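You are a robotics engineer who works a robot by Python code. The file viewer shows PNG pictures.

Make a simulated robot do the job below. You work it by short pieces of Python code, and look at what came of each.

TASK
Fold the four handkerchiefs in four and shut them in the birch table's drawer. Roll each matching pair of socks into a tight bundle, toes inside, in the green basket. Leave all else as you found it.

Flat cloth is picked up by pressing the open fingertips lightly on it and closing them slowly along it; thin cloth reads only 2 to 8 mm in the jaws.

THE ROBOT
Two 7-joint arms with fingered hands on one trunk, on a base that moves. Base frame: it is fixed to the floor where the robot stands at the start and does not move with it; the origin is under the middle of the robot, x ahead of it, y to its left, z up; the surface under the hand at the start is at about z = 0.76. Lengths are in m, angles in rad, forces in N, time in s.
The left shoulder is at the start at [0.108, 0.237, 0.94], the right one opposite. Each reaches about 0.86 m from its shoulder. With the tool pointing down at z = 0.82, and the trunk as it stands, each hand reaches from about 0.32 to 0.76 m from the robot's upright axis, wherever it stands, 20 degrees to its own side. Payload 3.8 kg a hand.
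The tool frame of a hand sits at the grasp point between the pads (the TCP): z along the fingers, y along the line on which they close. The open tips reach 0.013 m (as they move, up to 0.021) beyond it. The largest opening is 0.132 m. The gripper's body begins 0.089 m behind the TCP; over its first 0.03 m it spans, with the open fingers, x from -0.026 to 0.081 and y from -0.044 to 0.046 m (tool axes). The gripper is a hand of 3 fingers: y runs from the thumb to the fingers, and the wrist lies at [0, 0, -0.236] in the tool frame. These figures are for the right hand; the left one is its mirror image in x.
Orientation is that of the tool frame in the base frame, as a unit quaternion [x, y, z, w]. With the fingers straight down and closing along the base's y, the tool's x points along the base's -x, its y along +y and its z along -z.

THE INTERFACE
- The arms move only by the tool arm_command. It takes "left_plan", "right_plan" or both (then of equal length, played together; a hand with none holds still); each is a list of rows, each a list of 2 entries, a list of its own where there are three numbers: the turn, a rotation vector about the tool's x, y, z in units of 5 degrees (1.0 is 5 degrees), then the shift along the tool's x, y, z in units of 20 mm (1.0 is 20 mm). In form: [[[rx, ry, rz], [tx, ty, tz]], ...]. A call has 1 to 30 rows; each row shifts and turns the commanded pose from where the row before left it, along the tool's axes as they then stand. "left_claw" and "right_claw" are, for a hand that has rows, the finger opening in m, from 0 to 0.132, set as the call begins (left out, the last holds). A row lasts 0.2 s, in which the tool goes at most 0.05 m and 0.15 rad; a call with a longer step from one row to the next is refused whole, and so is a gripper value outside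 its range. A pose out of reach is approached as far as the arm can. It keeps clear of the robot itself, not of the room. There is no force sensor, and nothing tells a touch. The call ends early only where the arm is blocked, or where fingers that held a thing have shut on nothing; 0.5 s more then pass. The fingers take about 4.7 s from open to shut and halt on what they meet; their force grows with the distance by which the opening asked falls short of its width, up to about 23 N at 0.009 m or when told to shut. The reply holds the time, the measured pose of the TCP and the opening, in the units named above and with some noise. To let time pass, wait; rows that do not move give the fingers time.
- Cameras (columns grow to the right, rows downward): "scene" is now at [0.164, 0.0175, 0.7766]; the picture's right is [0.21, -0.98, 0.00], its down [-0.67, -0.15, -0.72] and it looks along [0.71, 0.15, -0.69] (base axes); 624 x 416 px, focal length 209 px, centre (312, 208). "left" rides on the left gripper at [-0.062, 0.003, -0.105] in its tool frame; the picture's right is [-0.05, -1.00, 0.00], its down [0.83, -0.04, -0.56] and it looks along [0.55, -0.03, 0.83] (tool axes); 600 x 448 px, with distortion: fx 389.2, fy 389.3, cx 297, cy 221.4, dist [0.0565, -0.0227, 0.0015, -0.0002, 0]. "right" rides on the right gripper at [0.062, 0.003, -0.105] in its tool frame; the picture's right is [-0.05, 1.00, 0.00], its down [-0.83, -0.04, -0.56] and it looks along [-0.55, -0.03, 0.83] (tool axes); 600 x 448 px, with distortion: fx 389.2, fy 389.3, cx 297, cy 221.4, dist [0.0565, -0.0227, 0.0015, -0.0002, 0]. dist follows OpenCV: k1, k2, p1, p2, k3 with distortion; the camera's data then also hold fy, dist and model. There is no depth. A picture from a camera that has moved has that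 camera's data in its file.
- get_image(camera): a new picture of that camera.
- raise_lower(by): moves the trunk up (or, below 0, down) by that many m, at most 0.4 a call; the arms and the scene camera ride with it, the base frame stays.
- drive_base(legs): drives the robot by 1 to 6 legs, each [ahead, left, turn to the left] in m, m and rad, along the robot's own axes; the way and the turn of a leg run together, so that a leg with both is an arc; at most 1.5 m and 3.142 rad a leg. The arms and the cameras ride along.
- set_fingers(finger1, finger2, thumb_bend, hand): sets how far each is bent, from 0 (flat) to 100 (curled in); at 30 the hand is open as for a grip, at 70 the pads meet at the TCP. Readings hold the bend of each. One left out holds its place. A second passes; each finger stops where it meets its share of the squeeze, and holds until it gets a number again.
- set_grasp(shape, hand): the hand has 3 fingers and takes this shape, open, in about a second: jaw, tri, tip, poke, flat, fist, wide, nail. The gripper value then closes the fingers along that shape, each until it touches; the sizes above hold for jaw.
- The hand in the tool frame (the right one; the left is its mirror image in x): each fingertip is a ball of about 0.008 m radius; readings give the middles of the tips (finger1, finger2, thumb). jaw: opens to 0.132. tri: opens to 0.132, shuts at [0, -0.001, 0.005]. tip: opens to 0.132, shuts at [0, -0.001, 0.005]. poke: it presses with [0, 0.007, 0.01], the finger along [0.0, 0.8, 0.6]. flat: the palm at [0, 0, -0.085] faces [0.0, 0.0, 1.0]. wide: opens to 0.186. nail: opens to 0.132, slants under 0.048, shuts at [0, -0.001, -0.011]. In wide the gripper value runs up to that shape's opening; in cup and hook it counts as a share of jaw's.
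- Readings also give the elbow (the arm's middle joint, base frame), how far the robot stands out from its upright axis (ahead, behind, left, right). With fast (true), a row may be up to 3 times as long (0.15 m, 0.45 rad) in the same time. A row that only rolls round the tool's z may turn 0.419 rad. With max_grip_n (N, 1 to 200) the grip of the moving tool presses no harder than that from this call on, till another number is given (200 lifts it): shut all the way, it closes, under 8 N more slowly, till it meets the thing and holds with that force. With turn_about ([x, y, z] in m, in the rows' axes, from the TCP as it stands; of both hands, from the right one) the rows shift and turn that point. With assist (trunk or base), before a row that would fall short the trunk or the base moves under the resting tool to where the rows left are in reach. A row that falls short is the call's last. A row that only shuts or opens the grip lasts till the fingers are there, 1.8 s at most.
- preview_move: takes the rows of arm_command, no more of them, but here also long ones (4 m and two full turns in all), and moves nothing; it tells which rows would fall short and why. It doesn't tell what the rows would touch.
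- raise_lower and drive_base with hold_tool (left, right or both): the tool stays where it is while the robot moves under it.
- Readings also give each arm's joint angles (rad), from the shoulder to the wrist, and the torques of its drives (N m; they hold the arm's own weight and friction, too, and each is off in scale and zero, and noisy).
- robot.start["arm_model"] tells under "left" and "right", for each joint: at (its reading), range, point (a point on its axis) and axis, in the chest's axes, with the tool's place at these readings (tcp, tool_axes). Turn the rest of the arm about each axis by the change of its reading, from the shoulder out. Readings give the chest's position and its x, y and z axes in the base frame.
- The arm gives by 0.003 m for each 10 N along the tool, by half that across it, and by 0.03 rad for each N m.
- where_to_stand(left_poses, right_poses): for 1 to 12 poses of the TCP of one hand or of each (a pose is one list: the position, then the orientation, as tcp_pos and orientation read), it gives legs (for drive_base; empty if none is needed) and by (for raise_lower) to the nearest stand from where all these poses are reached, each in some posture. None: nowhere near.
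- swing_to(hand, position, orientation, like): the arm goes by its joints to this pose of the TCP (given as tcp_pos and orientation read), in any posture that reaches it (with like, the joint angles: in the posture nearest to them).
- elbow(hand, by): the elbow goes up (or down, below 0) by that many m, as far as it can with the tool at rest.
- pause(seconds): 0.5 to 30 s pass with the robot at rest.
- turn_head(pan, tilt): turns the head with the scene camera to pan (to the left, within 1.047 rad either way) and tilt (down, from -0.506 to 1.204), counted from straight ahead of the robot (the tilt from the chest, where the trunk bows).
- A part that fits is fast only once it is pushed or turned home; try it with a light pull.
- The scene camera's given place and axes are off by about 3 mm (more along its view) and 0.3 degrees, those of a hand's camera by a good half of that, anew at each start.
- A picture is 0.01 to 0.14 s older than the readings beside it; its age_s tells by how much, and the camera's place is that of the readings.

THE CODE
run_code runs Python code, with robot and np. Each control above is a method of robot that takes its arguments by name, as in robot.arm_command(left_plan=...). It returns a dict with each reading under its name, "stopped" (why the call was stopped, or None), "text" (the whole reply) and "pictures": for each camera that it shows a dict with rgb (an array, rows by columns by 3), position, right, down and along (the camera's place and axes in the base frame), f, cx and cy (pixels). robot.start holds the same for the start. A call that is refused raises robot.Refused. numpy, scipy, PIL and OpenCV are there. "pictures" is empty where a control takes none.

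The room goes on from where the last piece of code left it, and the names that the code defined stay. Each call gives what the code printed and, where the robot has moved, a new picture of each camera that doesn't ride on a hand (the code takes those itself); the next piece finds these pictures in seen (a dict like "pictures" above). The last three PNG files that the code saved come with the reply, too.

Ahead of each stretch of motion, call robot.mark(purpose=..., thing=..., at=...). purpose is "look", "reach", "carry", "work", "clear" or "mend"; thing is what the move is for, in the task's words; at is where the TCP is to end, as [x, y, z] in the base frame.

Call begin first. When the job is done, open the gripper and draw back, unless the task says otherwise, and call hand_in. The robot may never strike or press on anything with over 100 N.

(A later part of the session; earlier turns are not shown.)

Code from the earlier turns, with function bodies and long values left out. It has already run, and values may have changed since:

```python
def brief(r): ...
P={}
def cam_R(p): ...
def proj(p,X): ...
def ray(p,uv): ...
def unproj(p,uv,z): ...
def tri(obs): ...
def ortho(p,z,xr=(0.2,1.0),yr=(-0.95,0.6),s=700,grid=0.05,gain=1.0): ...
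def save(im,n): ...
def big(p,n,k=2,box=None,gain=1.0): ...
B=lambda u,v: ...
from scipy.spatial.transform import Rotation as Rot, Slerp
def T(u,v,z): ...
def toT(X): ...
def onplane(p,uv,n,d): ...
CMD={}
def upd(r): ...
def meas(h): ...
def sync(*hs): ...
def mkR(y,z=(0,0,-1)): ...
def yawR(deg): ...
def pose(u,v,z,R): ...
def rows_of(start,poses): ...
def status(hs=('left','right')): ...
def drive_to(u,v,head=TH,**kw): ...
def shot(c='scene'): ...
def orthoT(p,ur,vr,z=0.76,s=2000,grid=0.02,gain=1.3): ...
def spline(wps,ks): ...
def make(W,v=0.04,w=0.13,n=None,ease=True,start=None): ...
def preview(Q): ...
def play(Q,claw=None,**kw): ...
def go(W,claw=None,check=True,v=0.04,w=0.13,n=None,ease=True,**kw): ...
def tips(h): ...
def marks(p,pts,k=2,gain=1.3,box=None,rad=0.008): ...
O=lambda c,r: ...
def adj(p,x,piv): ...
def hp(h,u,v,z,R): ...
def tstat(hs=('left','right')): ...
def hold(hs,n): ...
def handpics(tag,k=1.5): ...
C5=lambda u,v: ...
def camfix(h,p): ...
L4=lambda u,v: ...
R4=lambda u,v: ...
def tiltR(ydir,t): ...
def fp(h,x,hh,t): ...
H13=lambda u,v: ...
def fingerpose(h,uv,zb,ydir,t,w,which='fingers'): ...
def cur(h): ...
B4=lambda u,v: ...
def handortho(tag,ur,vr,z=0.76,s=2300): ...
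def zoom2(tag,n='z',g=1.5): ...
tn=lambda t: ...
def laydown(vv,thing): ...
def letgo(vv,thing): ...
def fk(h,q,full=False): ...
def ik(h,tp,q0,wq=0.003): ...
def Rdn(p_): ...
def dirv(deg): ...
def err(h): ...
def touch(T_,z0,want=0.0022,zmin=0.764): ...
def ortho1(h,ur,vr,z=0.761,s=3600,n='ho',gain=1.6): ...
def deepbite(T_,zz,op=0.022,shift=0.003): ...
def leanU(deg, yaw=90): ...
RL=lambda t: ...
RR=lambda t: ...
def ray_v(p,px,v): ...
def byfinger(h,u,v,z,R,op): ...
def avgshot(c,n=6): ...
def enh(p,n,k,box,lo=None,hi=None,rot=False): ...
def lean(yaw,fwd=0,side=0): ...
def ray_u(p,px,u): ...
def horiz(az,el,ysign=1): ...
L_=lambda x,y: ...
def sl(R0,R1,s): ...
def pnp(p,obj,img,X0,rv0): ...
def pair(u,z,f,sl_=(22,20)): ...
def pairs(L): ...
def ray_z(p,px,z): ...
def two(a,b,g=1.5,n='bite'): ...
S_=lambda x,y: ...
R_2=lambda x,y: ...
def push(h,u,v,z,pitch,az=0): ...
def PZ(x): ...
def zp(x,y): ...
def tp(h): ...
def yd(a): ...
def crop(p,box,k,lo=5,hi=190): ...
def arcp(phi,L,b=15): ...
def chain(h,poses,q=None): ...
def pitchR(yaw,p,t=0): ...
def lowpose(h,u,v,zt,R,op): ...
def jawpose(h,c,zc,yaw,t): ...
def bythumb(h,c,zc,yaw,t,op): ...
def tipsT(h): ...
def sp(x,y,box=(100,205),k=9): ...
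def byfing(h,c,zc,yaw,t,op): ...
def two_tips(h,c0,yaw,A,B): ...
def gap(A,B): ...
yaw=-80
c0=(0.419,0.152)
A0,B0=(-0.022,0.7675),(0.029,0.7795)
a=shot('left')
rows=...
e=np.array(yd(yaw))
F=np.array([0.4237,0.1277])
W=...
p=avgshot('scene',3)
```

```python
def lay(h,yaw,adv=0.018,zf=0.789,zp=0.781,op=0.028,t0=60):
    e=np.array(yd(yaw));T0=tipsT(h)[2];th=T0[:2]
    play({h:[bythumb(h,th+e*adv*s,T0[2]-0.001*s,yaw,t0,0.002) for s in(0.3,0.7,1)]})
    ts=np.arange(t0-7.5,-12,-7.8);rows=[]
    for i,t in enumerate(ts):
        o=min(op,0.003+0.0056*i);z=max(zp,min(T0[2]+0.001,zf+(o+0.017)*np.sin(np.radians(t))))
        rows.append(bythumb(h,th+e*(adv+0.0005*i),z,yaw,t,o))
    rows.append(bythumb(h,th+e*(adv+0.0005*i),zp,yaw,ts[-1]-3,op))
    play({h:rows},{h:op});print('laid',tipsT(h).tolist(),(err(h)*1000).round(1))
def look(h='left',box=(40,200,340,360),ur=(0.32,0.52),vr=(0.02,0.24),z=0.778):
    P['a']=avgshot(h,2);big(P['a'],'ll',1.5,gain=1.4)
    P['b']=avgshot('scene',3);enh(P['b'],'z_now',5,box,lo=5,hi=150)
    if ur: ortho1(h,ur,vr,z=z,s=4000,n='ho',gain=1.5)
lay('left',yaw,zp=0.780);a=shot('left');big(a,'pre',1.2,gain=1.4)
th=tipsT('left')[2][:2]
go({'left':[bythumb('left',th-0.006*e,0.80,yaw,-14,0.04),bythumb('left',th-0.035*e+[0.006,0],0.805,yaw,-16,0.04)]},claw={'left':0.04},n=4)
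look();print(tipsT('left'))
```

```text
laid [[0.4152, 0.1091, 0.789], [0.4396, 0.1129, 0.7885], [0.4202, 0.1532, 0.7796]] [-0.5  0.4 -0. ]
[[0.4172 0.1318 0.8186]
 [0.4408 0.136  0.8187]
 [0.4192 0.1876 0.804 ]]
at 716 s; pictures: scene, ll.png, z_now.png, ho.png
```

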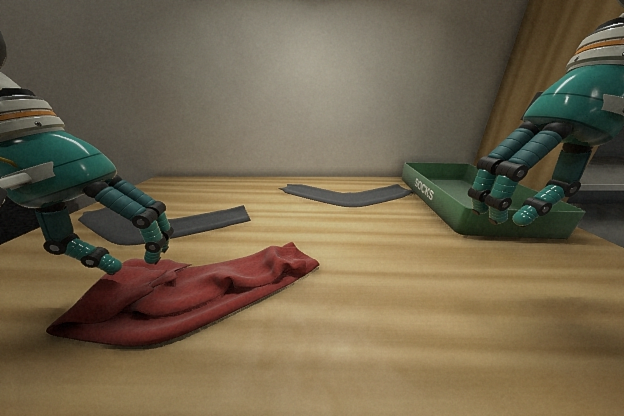

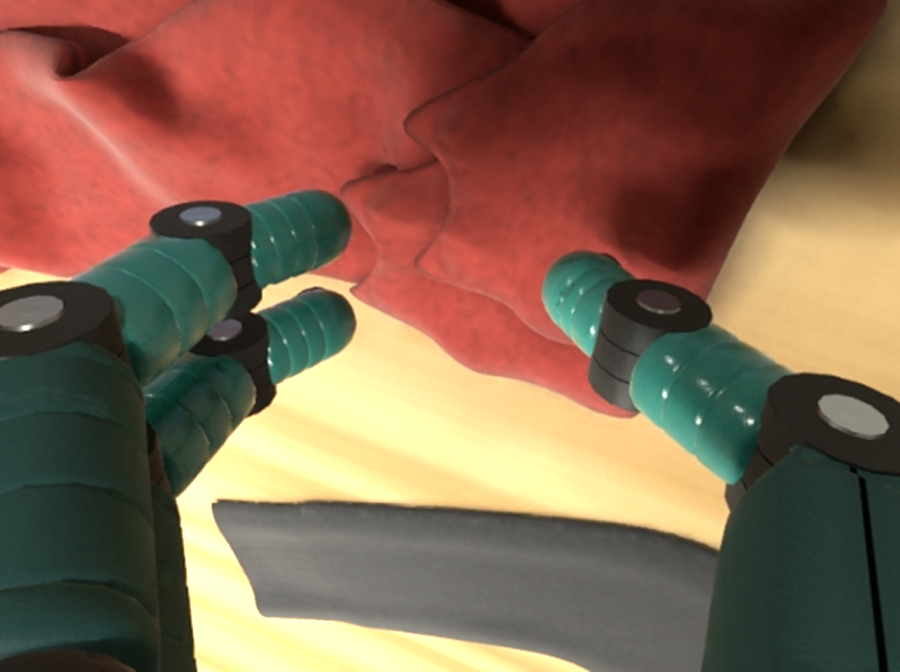

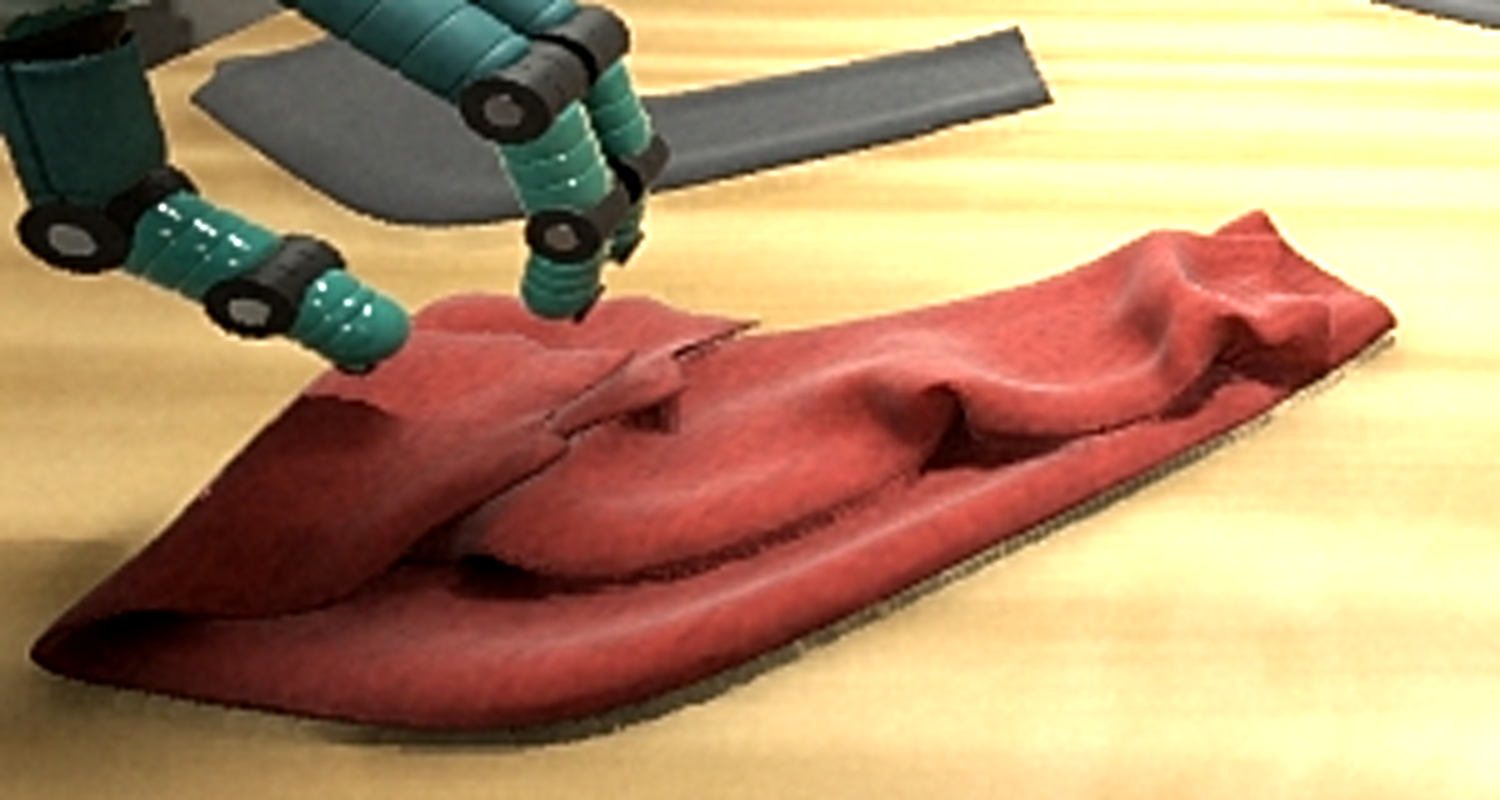

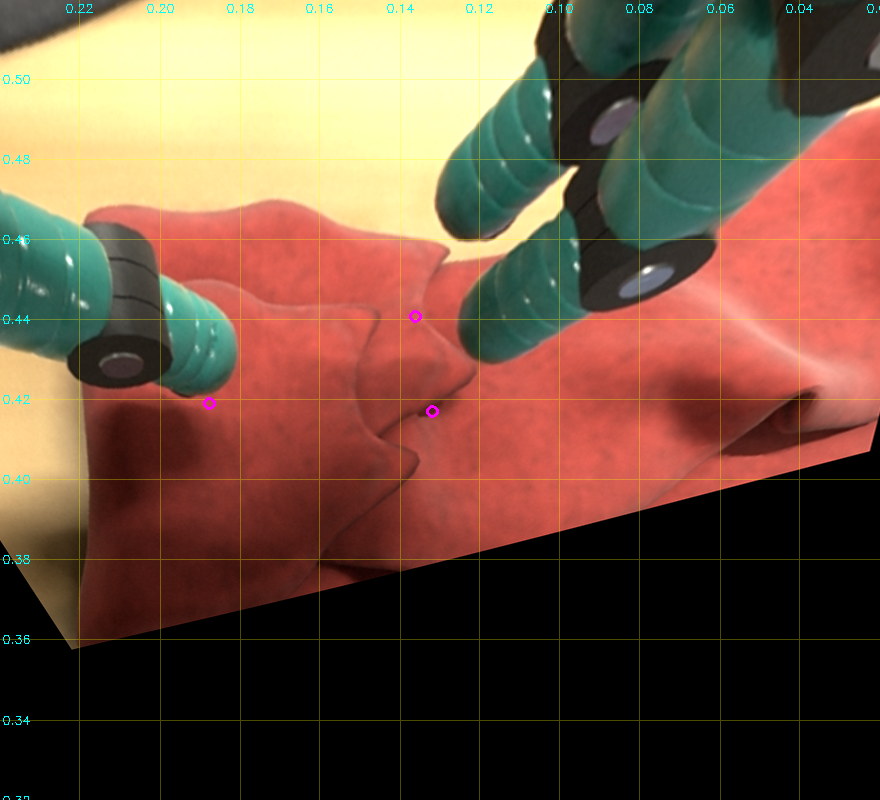

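```python
def pinpose(h,c,z,yaw,t): # closed hand; z = height of the tip centres
    R=tiltR(yd(yaw),t);o=toT(R.apply([0,0.001,0.002]));return hp(h,c[0]-o[0],c[1]-o[1],z-o[2],R)
robot.mark(purpose='work',thing='red socks, rolling',at=T(0.418,0.22,0.782).tolist())
yaw=-90;c0=(0.418,0.218)
A0,B0=(-0.016,0.774),(0.062,0.778)
W={'right':[pinpose('right',(0.43,-0.08),0.85,100,-25),pinpose('right',(0.42,0.045),0.81,100,-28),pinpose('right',(0.42,0.055),0.7712,100,-28)],
   'left':[two_tips('left',c0,yaw,(-0.005,0.812),(0.07,0.82)),two_tips('left',c0,yaw,(-0.019,0.80),(0.06,0.808)),two_tips('left',c0,yaw,A0,B0)]}
go(W,claw={'left':round(gap(A0,B0),3),'right':0.003},v=0.03);tstat();print(tipsT('left'),tipsT('right'))
look(ur=None,box=(20,190,320,360))
```

```text
left true uvz [0.4177 0.1952 0.78  ] err [-0.3  0.4 -0.5] rot err [ 0.2  0.2 -0. ] open 0.0604 tips [[-12.3, 38.8, 5.3], [12.2, 38.8, 4.7], [0.7, -39.0, 4.0]] tq [9.7, 2.5, 4.66, 1.05, 0.18, -0.06, 0.08]
right true uvz [0.4201 0.0531 0.7749] err [-0.2 -0.1  2.4] rot err [-0.3 -0.2 -0.2] open 0.0028 tips [[11.6, 10.4, 6.1], [-12.1, 9.7, 5.9], [-0.1, -7.2, 3.0]] tq [10.65, 1.74, 4.55, 1.41, -0.09, 0.16, 0.05]
[[0.4055 0.1562 0.7765]
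 [0.4299 0.1562 0.7772]
 [0.4184 0.2339 0.7741]] [[0.4066 0.063  0.7744]
 [0.4301 0.0664 0.7744]
 [0.4211 0.0483 0.7688]]
at 720 s; pictures: scene, ll.png, z_now.png
```

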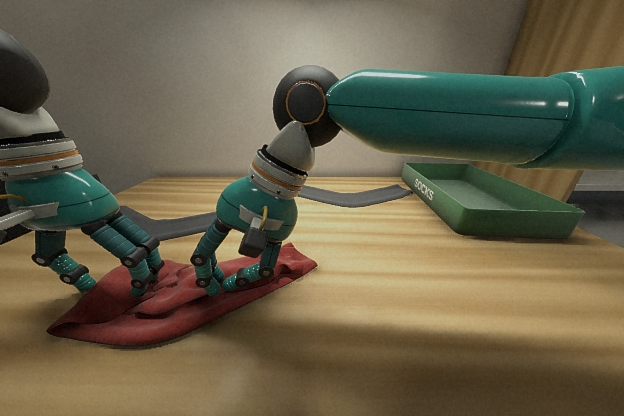

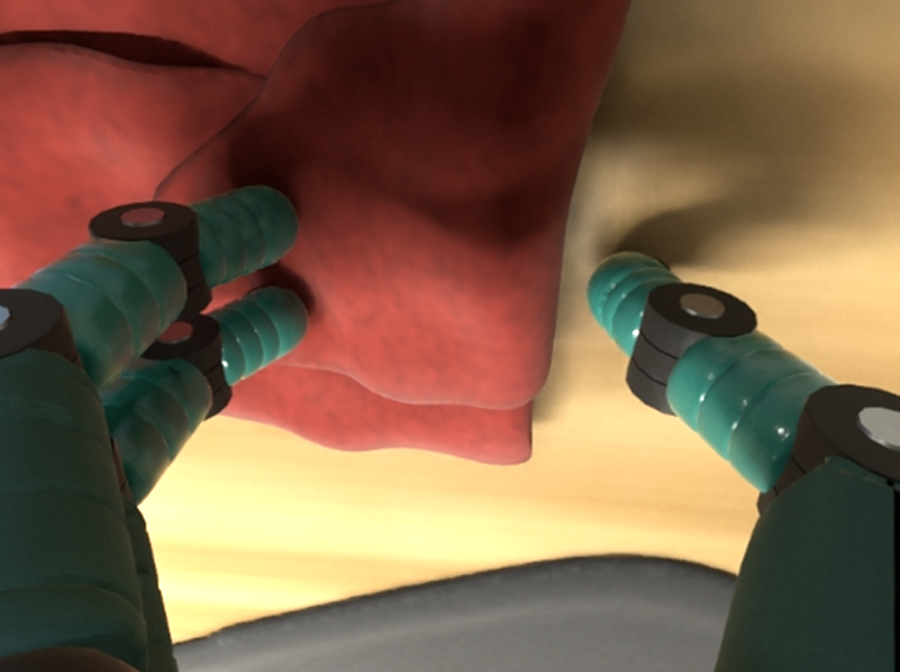

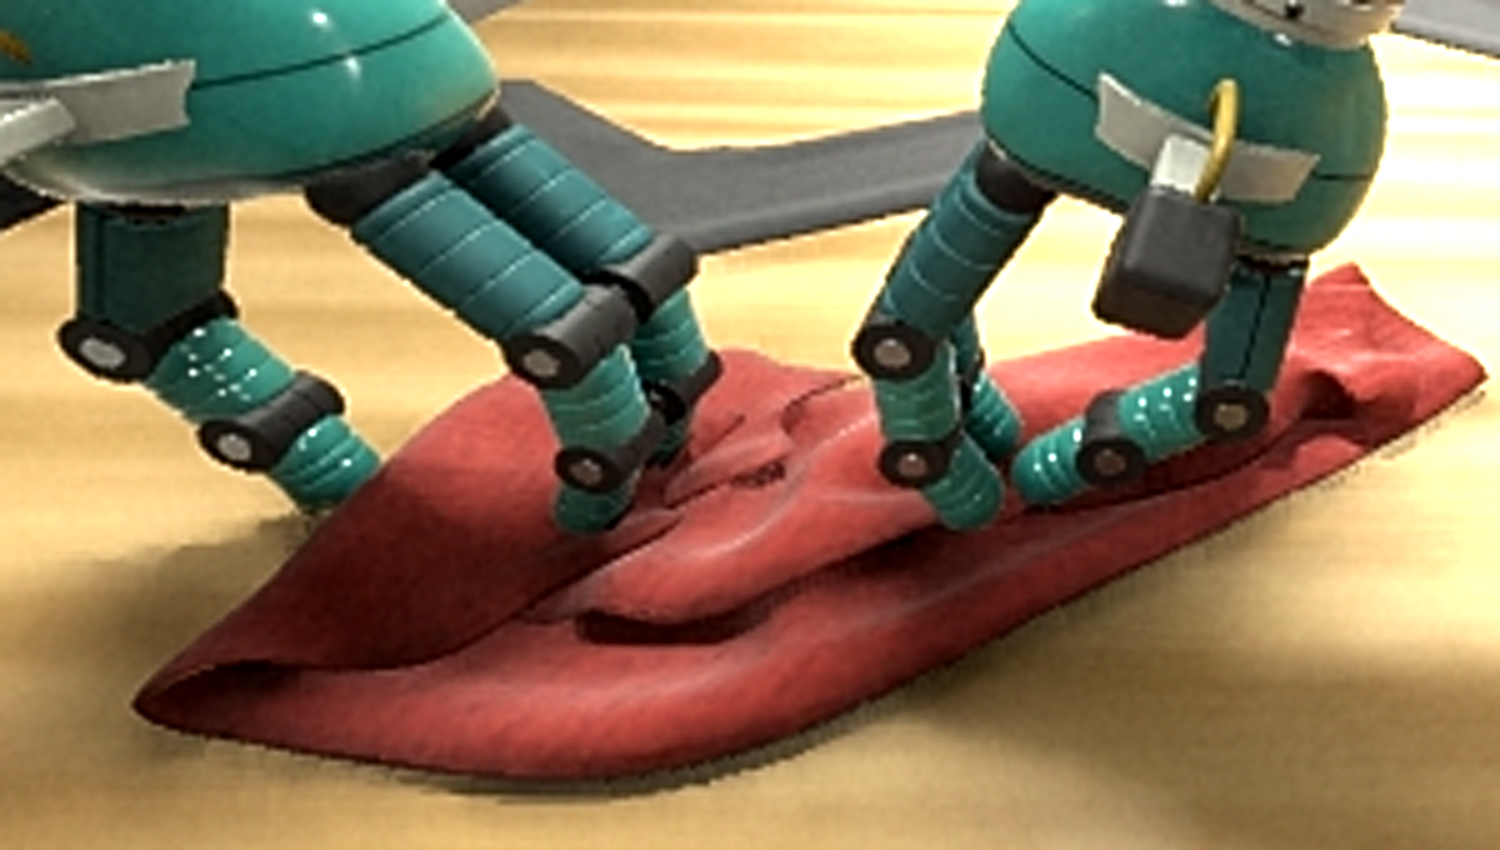

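```python
rows=[((-0.016,0.774),(max(0.062-0.0056*i,0.006),0.778+0.002*min(1,i/8))) for i in range(1,12)]
Q=[two_tips('left',c0,yaw,*r) for r in rows]
play({'left':Q[:5]},{'left':0.032});a=shot('left');s1=avgshot('scene',2);print(tipsT('left'),err('left'))
big(a,'ll',1.5,gain=1.4);enh(s1,'z_now',5,(20,190,320,360),lo=5,hi=150)
```

```text
[[0.4054 0.1952 0.778 ]
 [0.4296 0.1937 0.7782]
 [0.4177 0.2214 0.7771]] [-0.00051927  0.00035057 -0.00065261]
at 722 s; pictures: scene, ll.png, z_now.png
```

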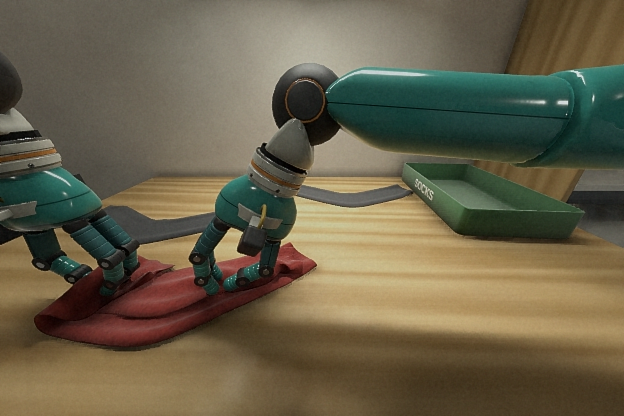

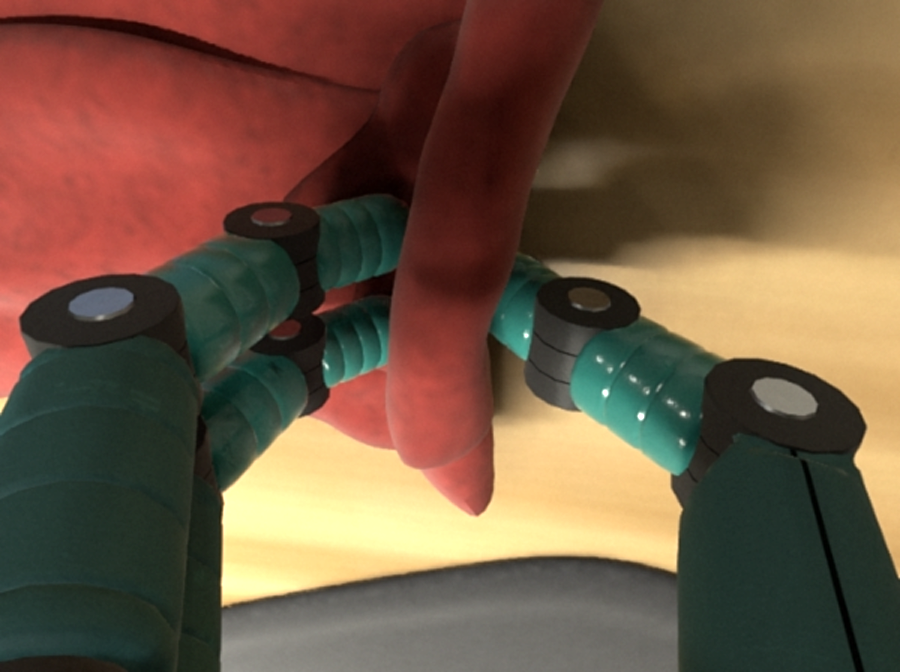

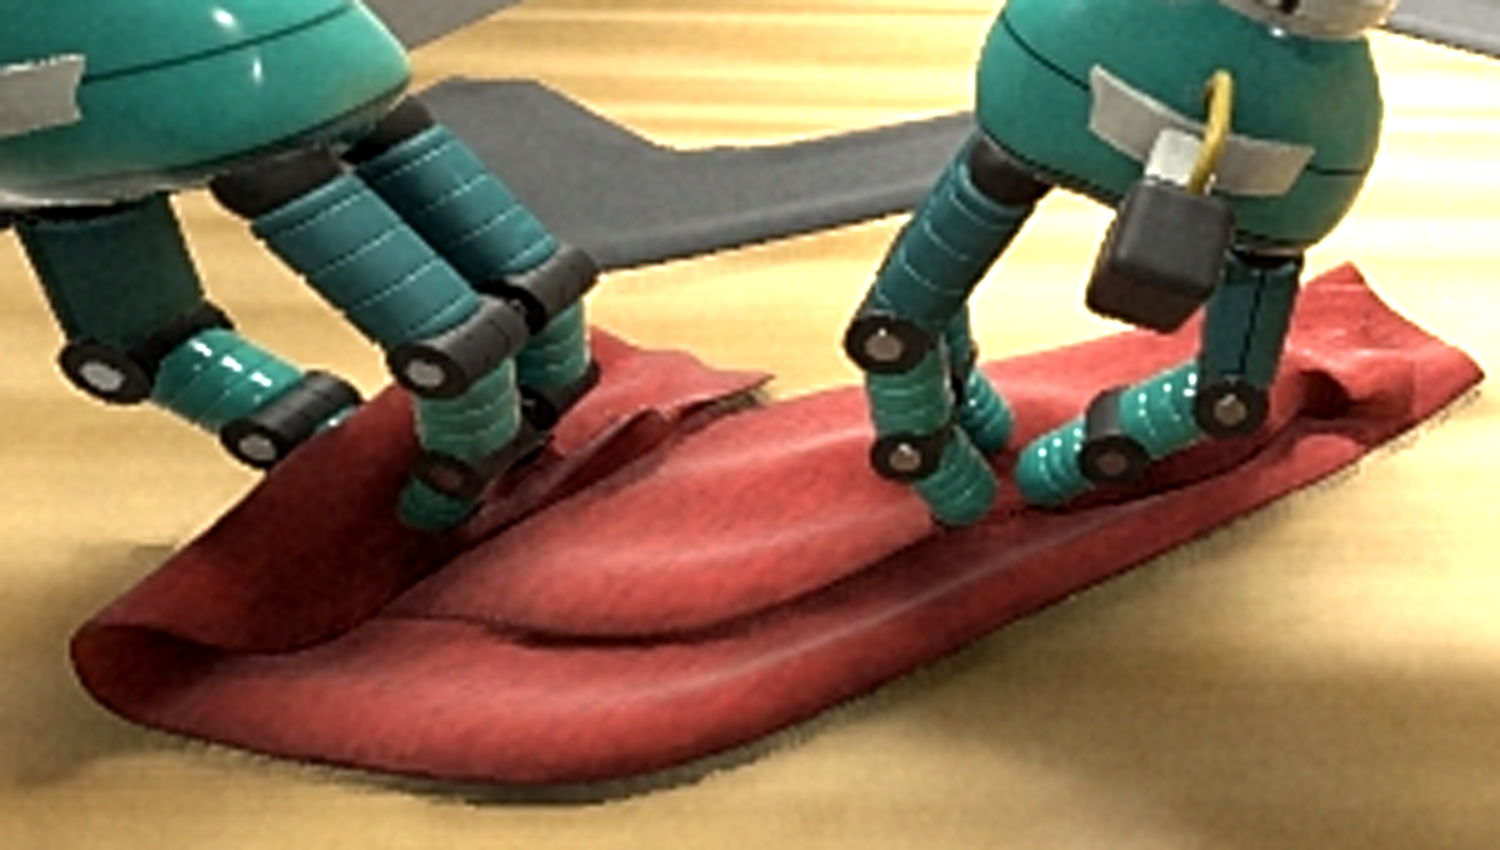

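```python
RPARK=pinpose('right',(0.46,-0.15),0.86,100,-35)
tt=tipsT('left');F=(tt[0,:2]+tt[1,:2])/2
W={'left':[byfing('left',F+[0,0.002],0.778,yaw,-2,0.006)],'right':[pinpose('right',(0.425,0.035),0.80,100,-29)]}
go(W,claw={'left':0.002},n=3);print(tipsT('left'))
W={'left':[byfing('left',F+[0,0.002],0.780,yaw,16,0.006),byfing('left',F+[0,0.002],0.784,yaw,48,0.006)],'right':[pinpose('right',(0.445,-0.07),0.845,100,-32),RPARK]}
go(W);print(tipsT('left'));look(ur=None,box=(20,190,320,360))
```

```text
[[0.4052 0.197  0.779 ]
 [0.4287 0.1964 0.78  ]
 [0.4168 0.2166 0.7814]]
[[0.4057 0.1956 0.7848]
 [0.4296 0.1954 0.7857]
 [0.4176 0.2069 0.8004]]
at 726 s; pictures: scene, ll.png, z_now.png
```

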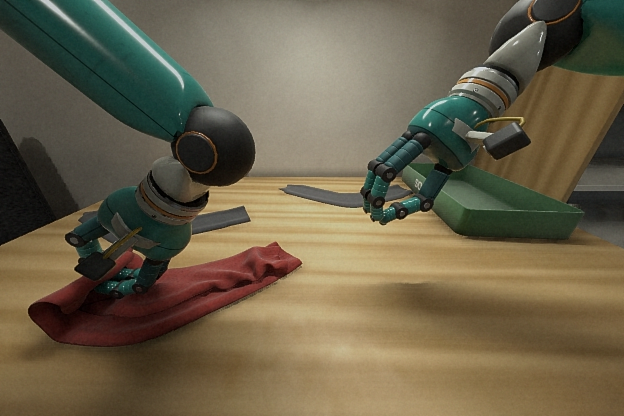

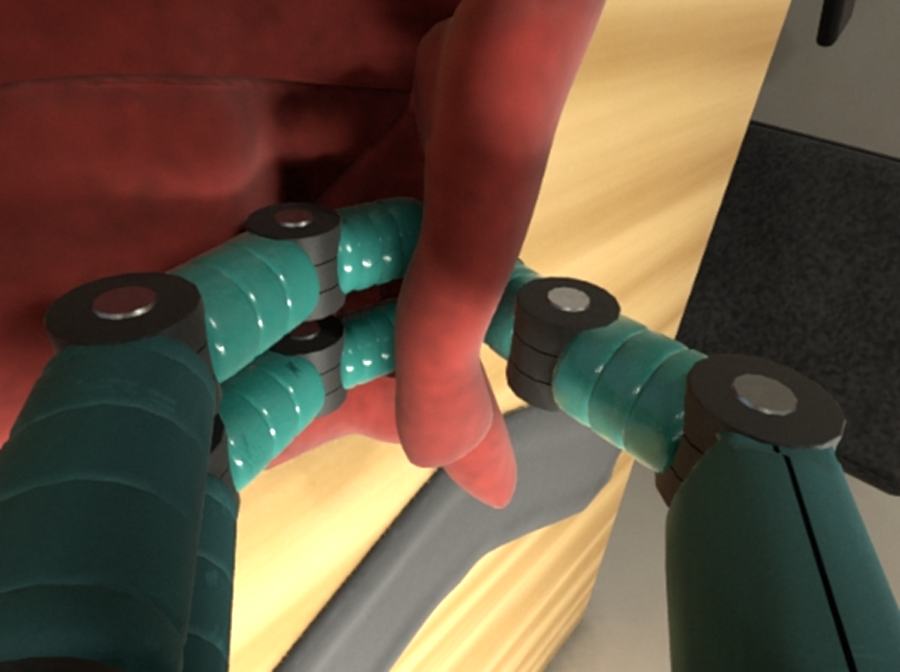

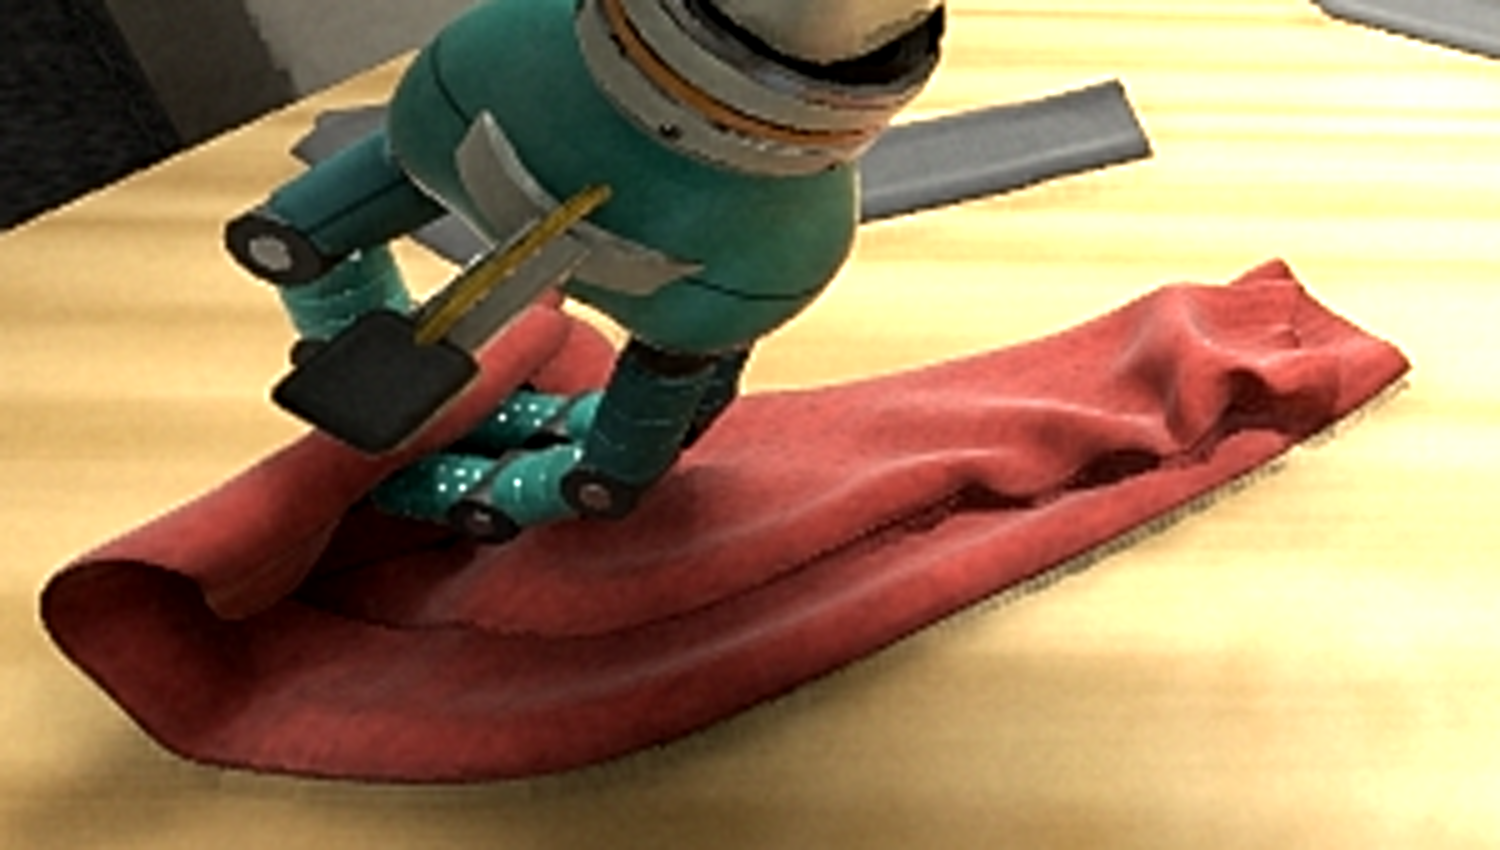

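```python
rows=[(0.203,0.803,54,0.002),(0.198,0.805,58,0.002)]
play({'left':[bythumb('left',(0.4176,v),z,yaw,t,o) for v,z,t,o in rows]})
rows=[(0.196,0.806,51,0.004),(0.193,0.807,43,0.009),(0.190,0.807,35,0.015),(0.187,0.805,27,0.020),(0.184,0.802,19,0.026),(0.181,0.797,11,0.030),(0.179,0.792,3,0.030),(0.177,0.787,-5,0.030),(0.176,0.783,-12,0.030)]
play({'left':[bythumb('left',(0.4176,v),z,yaw,t,o) for v,z,t,o in rows]},{'left':0.030});print(tipsT('left'),err('left'))
look(box=(20,190,320,360),vr=(0.06,0.28))
```

```text
[[0.4055 0.1297 0.7919]
 [0.4297 0.1292 0.791 ]
 [0.418  0.1766 0.7822]] [ 1.67251329e-05  3.34463448e-04 -5.02470983e-04]
at 732 s; pictures: scene, ll.png, z_now.png, ho.png
```

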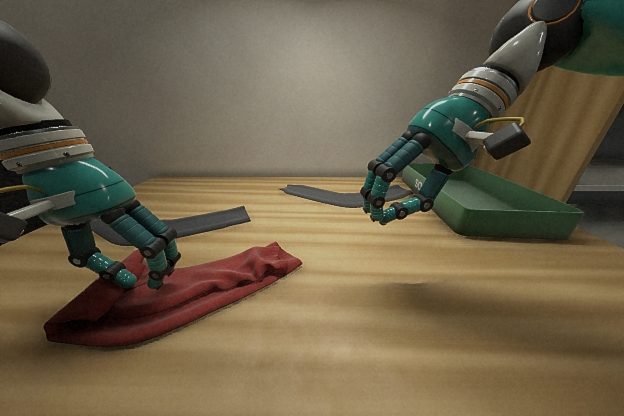

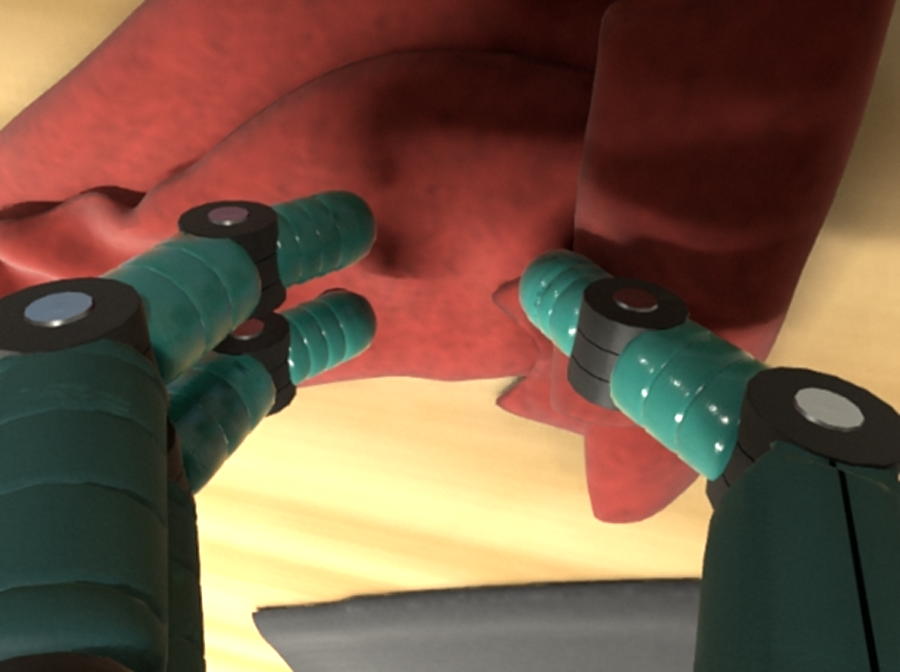

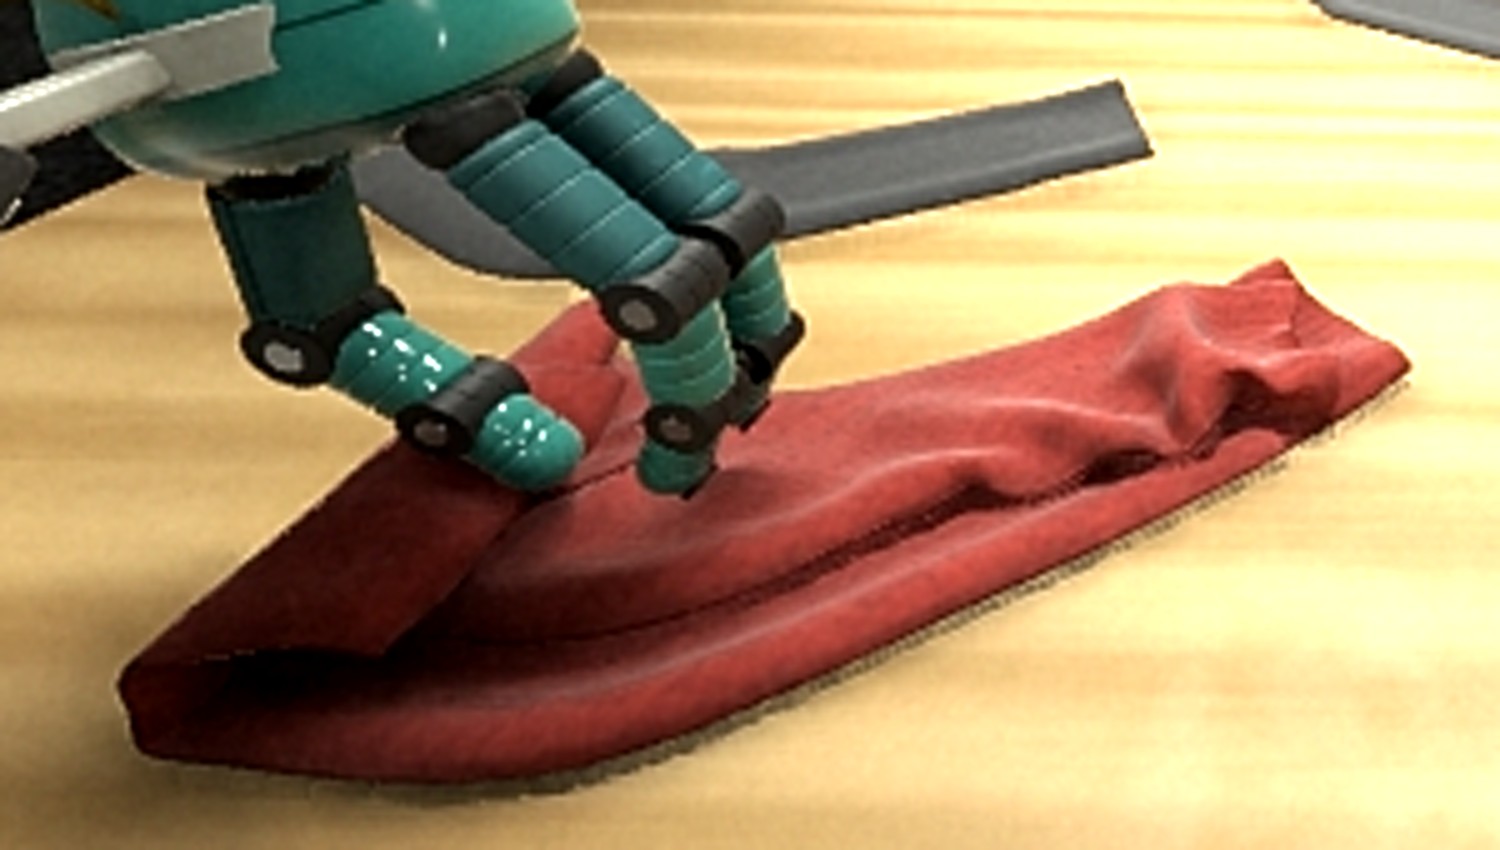

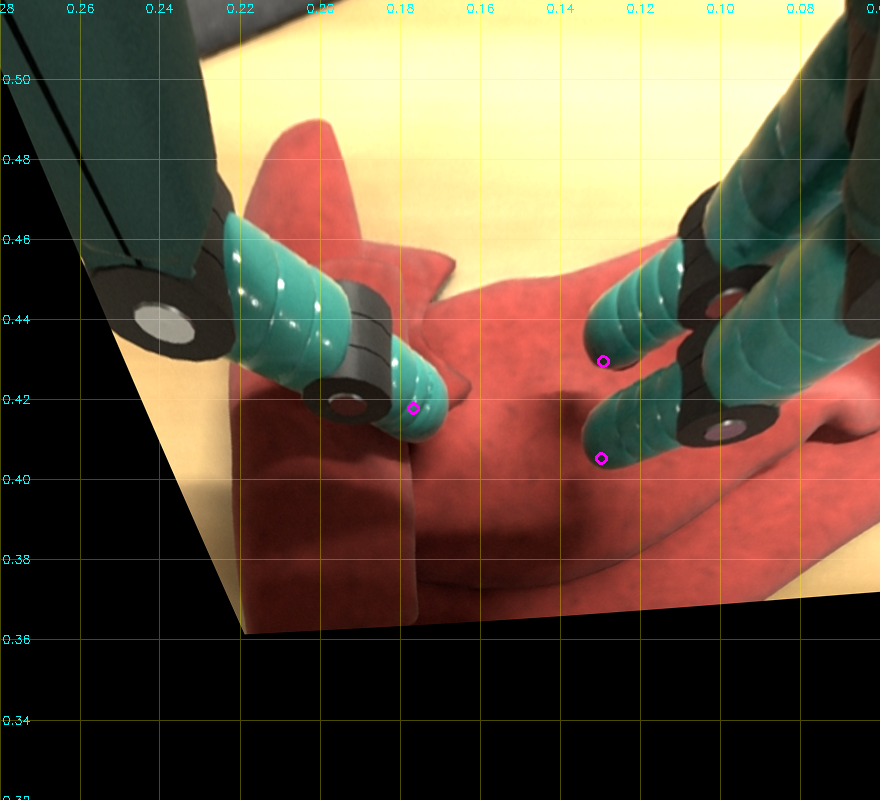

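```python
yaw=-90;c0=(0.417,0.222)
A0,B0=(-0.016,0.770),(0.041,0.7785)
W={'left':[two_tips('left',c0,yaw,(0.038,0.802),(0.087,0.812)),two_tips('left',c0,yaw,(-0.012,0.803),(0.044,0.812)),two_tips('left',c0,yaw,(-0.018,0.785),(0.040,0.794)),two_tips('left',c0,yaw,A0,B0)]}
go(W,claw={'left':round(gap(A0,B0),3)},v=0.022);print(tipsT('left'),err('left'));a=shot('left')
rows=[((-0.010,0.770),B0),((-0.004,0.772),B0),((0.002,0.776),B0),((0.007,0.780),B0),((0.013,0.783),B0),((0.018,0.786),B0),((0.022,0.788),(0.041,0.779))]
print([(round(np.degrees(np.arctan2(A_[1]-B[1],B[0]-A_[0]))),round(gap(A_,B),3)) for A_,B in rows])
play({'left':[two_tips('left',c0,yaw,*r) for r in rows]+[two_tips('left',c0,yaw,*rows[-1])]},{'left':0.002});print(tipsT('left'),err('left'))
two(a,shot('left'),1.5)
p=avgshot('scene',3);enh(p,'z_now',5,(20,190,320,360),lo=5,hi=150)
```

```text
[[0.4062 0.1826 0.7819]
 [0.4303 0.1825 0.7812]
 [0.4178 0.2373 0.7767]] [0.00082631 0.00123219 0.00392547]
[(-9, np.float64(0.035)), (-8, np.float64(0.028)), (-4, np.float64(0.022)), (3, np.float64(0.017)), (9, np.float64(0.011)), (18, np.float64(0.007)), (25, np.float64(0.004))]
Traceback (most recent call last):
  File "code234", line 7, in <module>
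    play({'left':[two_tips('left',c0,yaw,*r) for r in rows]+[two_tips('left',c0,yaw,*rows[-1])]},{'left':0.002});print(tipsT('left'),err('left'))
    ~~~~^^^^^^^^^^^^^^^^^^^^^^^^^^^^^^^^^^^^^^^^^^^^^^^^^^^^^^^^^^^^^^^^^^^^^^^^^^^^^^^^^^^^^^^^^^^^^^^^^^^^^^^^
  File "code9", line 32, in play
    r=upd(robot.arm_command(**a,**kw))
          ~~~~~~~~~~~~~~~~~^^^^^^^^^^
Refused: row 6 steps farther than a row can; nothing moved
at 734 s; pictures: scene
```

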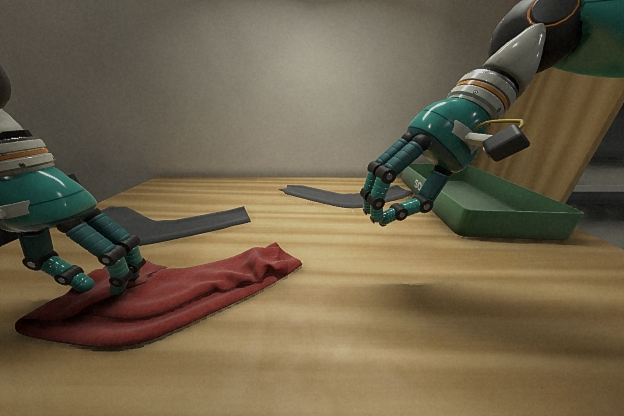

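```python
def safe(h,Q,lim=0.145):
    out=[];prev=CMD[h]
    for q in Q:
        n=int(np.ceil(max((prev[1].inv()*q[1]).magnitude()/lim,np.linalg.norm(q[0]-prev[0])/0.048,1e-6)))
        for i in range(1,n+1): out.append((prev[0]+(q[0]-prev[0])*i/n,prev[1]*Rot.from_rotvec((prev[1].inv()*q[1]).as_rotvec()*i/n)))
        prev=q
    return out
look(box=(0,190,300,360),vr=(0.08,0.30))
```

```text
at 734 s; pictures: ll.png, z_now.png, ho.png
```

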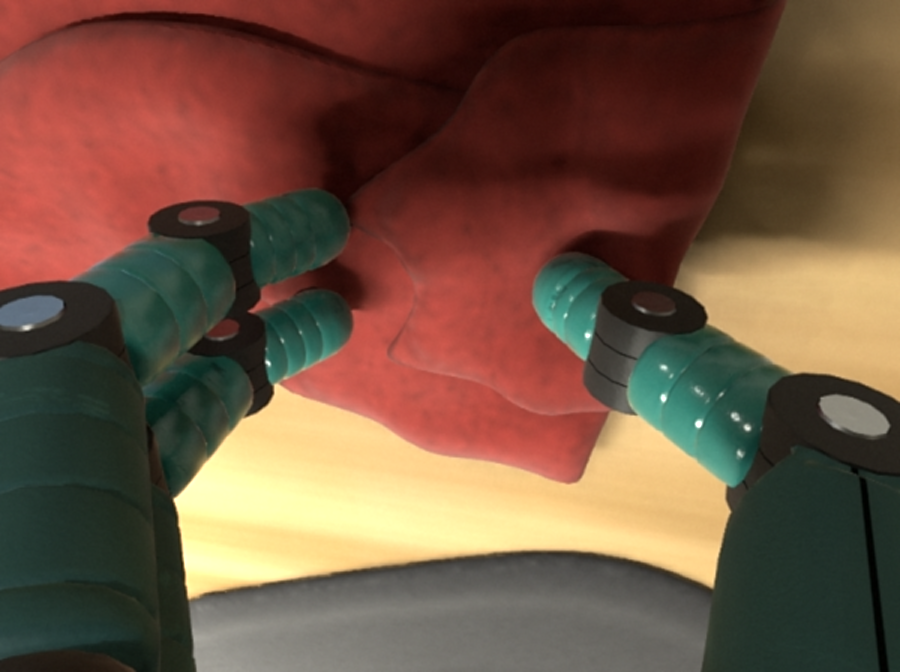

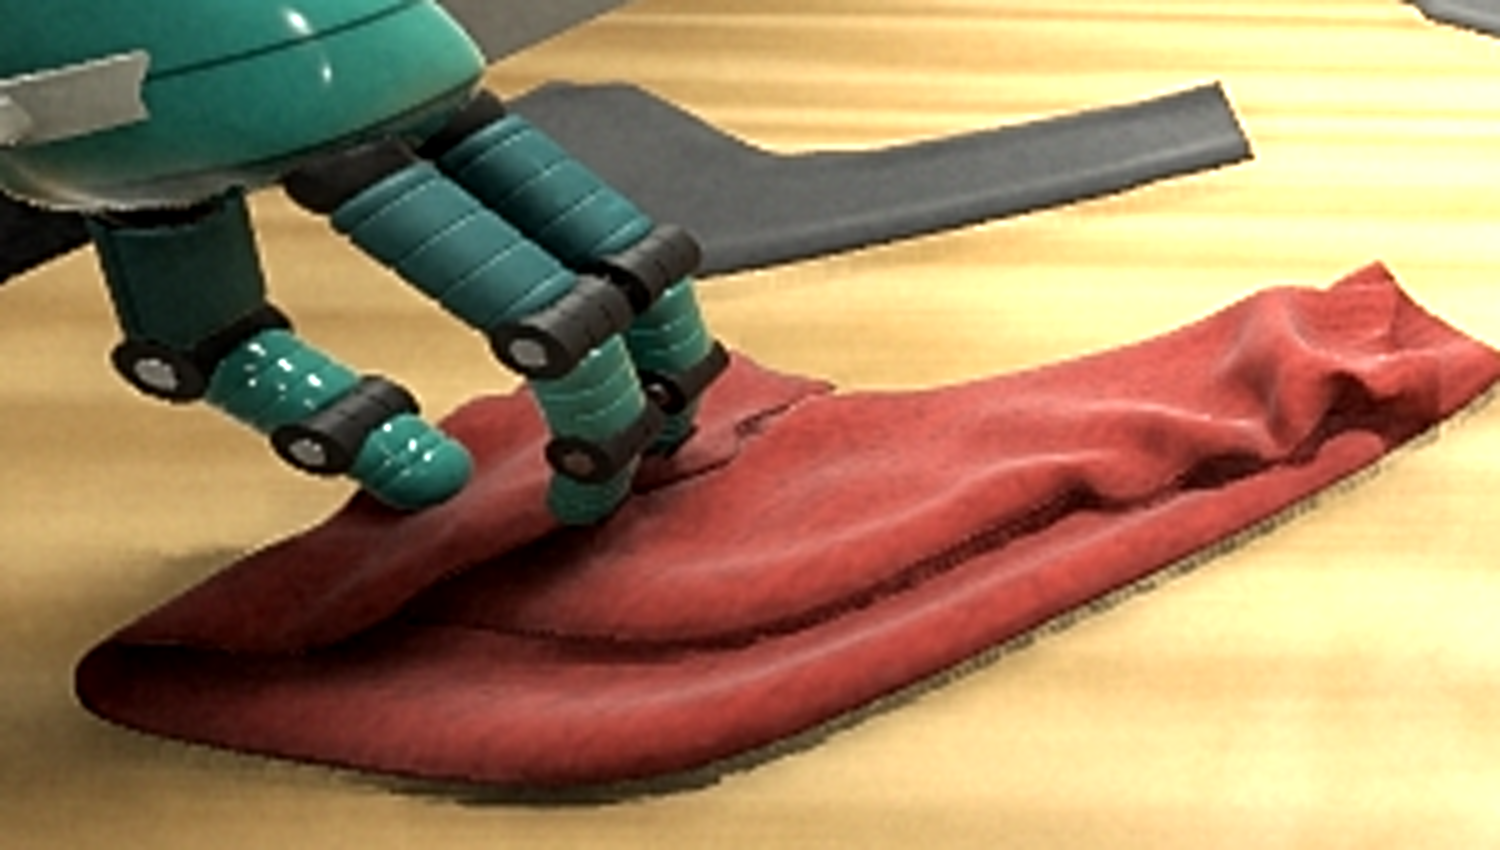

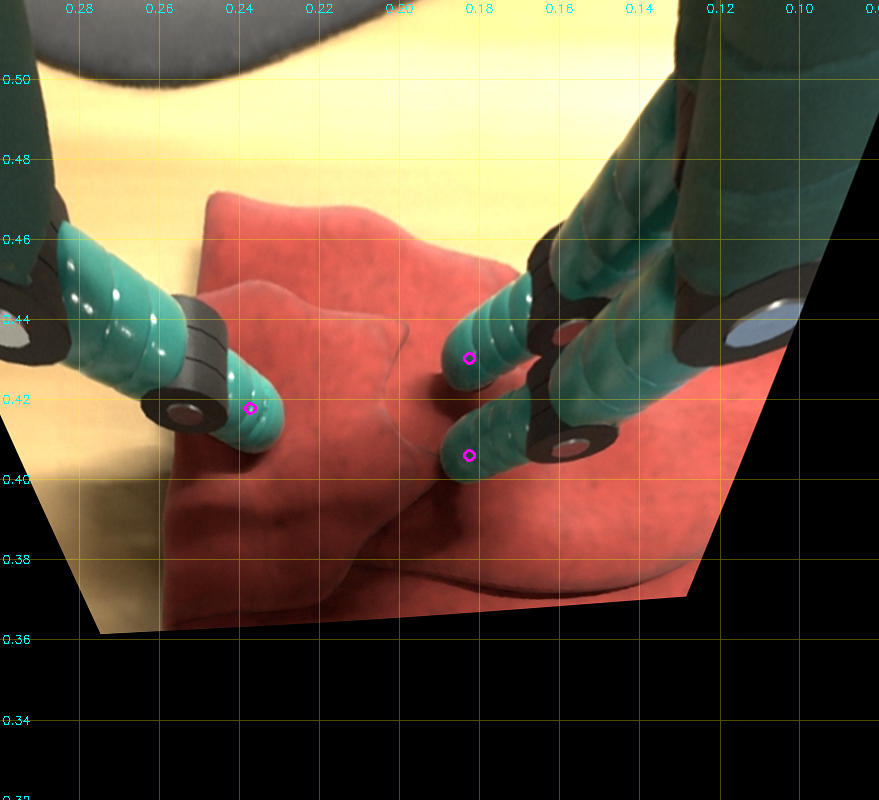

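```python
robot.mark(purpose='mend',thing='red socks, rolling',at=T(0.416,0.255,0.81).tolist())
tt=tipsT('left')
go({'left':[bythumb('left',tt[2,:2],0.805,yaw,-10,0.04),bythumb('left',(0.416,0.275),0.812,yaw,-15,0.035)]},claw={'left':0.034},v=0.025)
drive_to(0.024,0.06,hold_tool='both')
look(box=(60,190,400,360),vr=(0.10,0.32),z=0.772);print(tipsT('left'))
```

```text
STOPPED: stopped in row 4 (left hand): the held thing left the tool; the commanded pose is now the measured one
t: 735.1
left_tcp_pos: [0.4457, 0.1492, 0.815]
left_orientation: [0.991, -0.082, -0.007, 0.105]
left_opening: 0.0348
left_shape: jaw
left_bend: [60.0, 60.0, 59.0]
left_fingertips: [[-0.0121, 0.0247, 0.0052], [0.0119, 0.0255, 0.0055], [0.0003, -0.0261, 0.004]]
left_joint angles: [1.815, 1.618, -1.82, 2.15, 1.689, -0.902, -0.757]
left_joint torques: [7.38, 3.22, 4.93, 0.76, 0.26, 0.08, 0.01]
left_elbow: [0.3019, 0.411, 1.1919]
right_tcp_pos: [0.4269, -0.237, 0.8612]
right_orientation: [-0.006, 0.953, 0.303, 0.001]
right_opening: 0.0028
right_shape: jaw
right_bend: [69.0, 69.0, 69.0]
right_fingertips: [[0.0116, 0.0104, 0.0061], [-0.0121, 0.0097, 0.0059], [-0.0005, -0.0111, 0.0035]]
right_joint angles: [1.215, 1.131, -0.843, 1.943, 1.765, -1.18, -0.801]
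right_joint torques: [11.3, 6.22, 6.46, 1.41, 0.23, 0.33, 0.09]
right_elbow: [0.2111, -0.5788, 1.043]
left joints allow a turn about the too
base uv [0.019 0.062 0.   ] head -0.3
[[0.4055 0.1971 0.8183]
 [0.4295 0.1961 0.8183]
 [0.4183 0.2469 0.8089]]
at 738 s; pictures: scene, ll.png, z_now.png, ho.png
```

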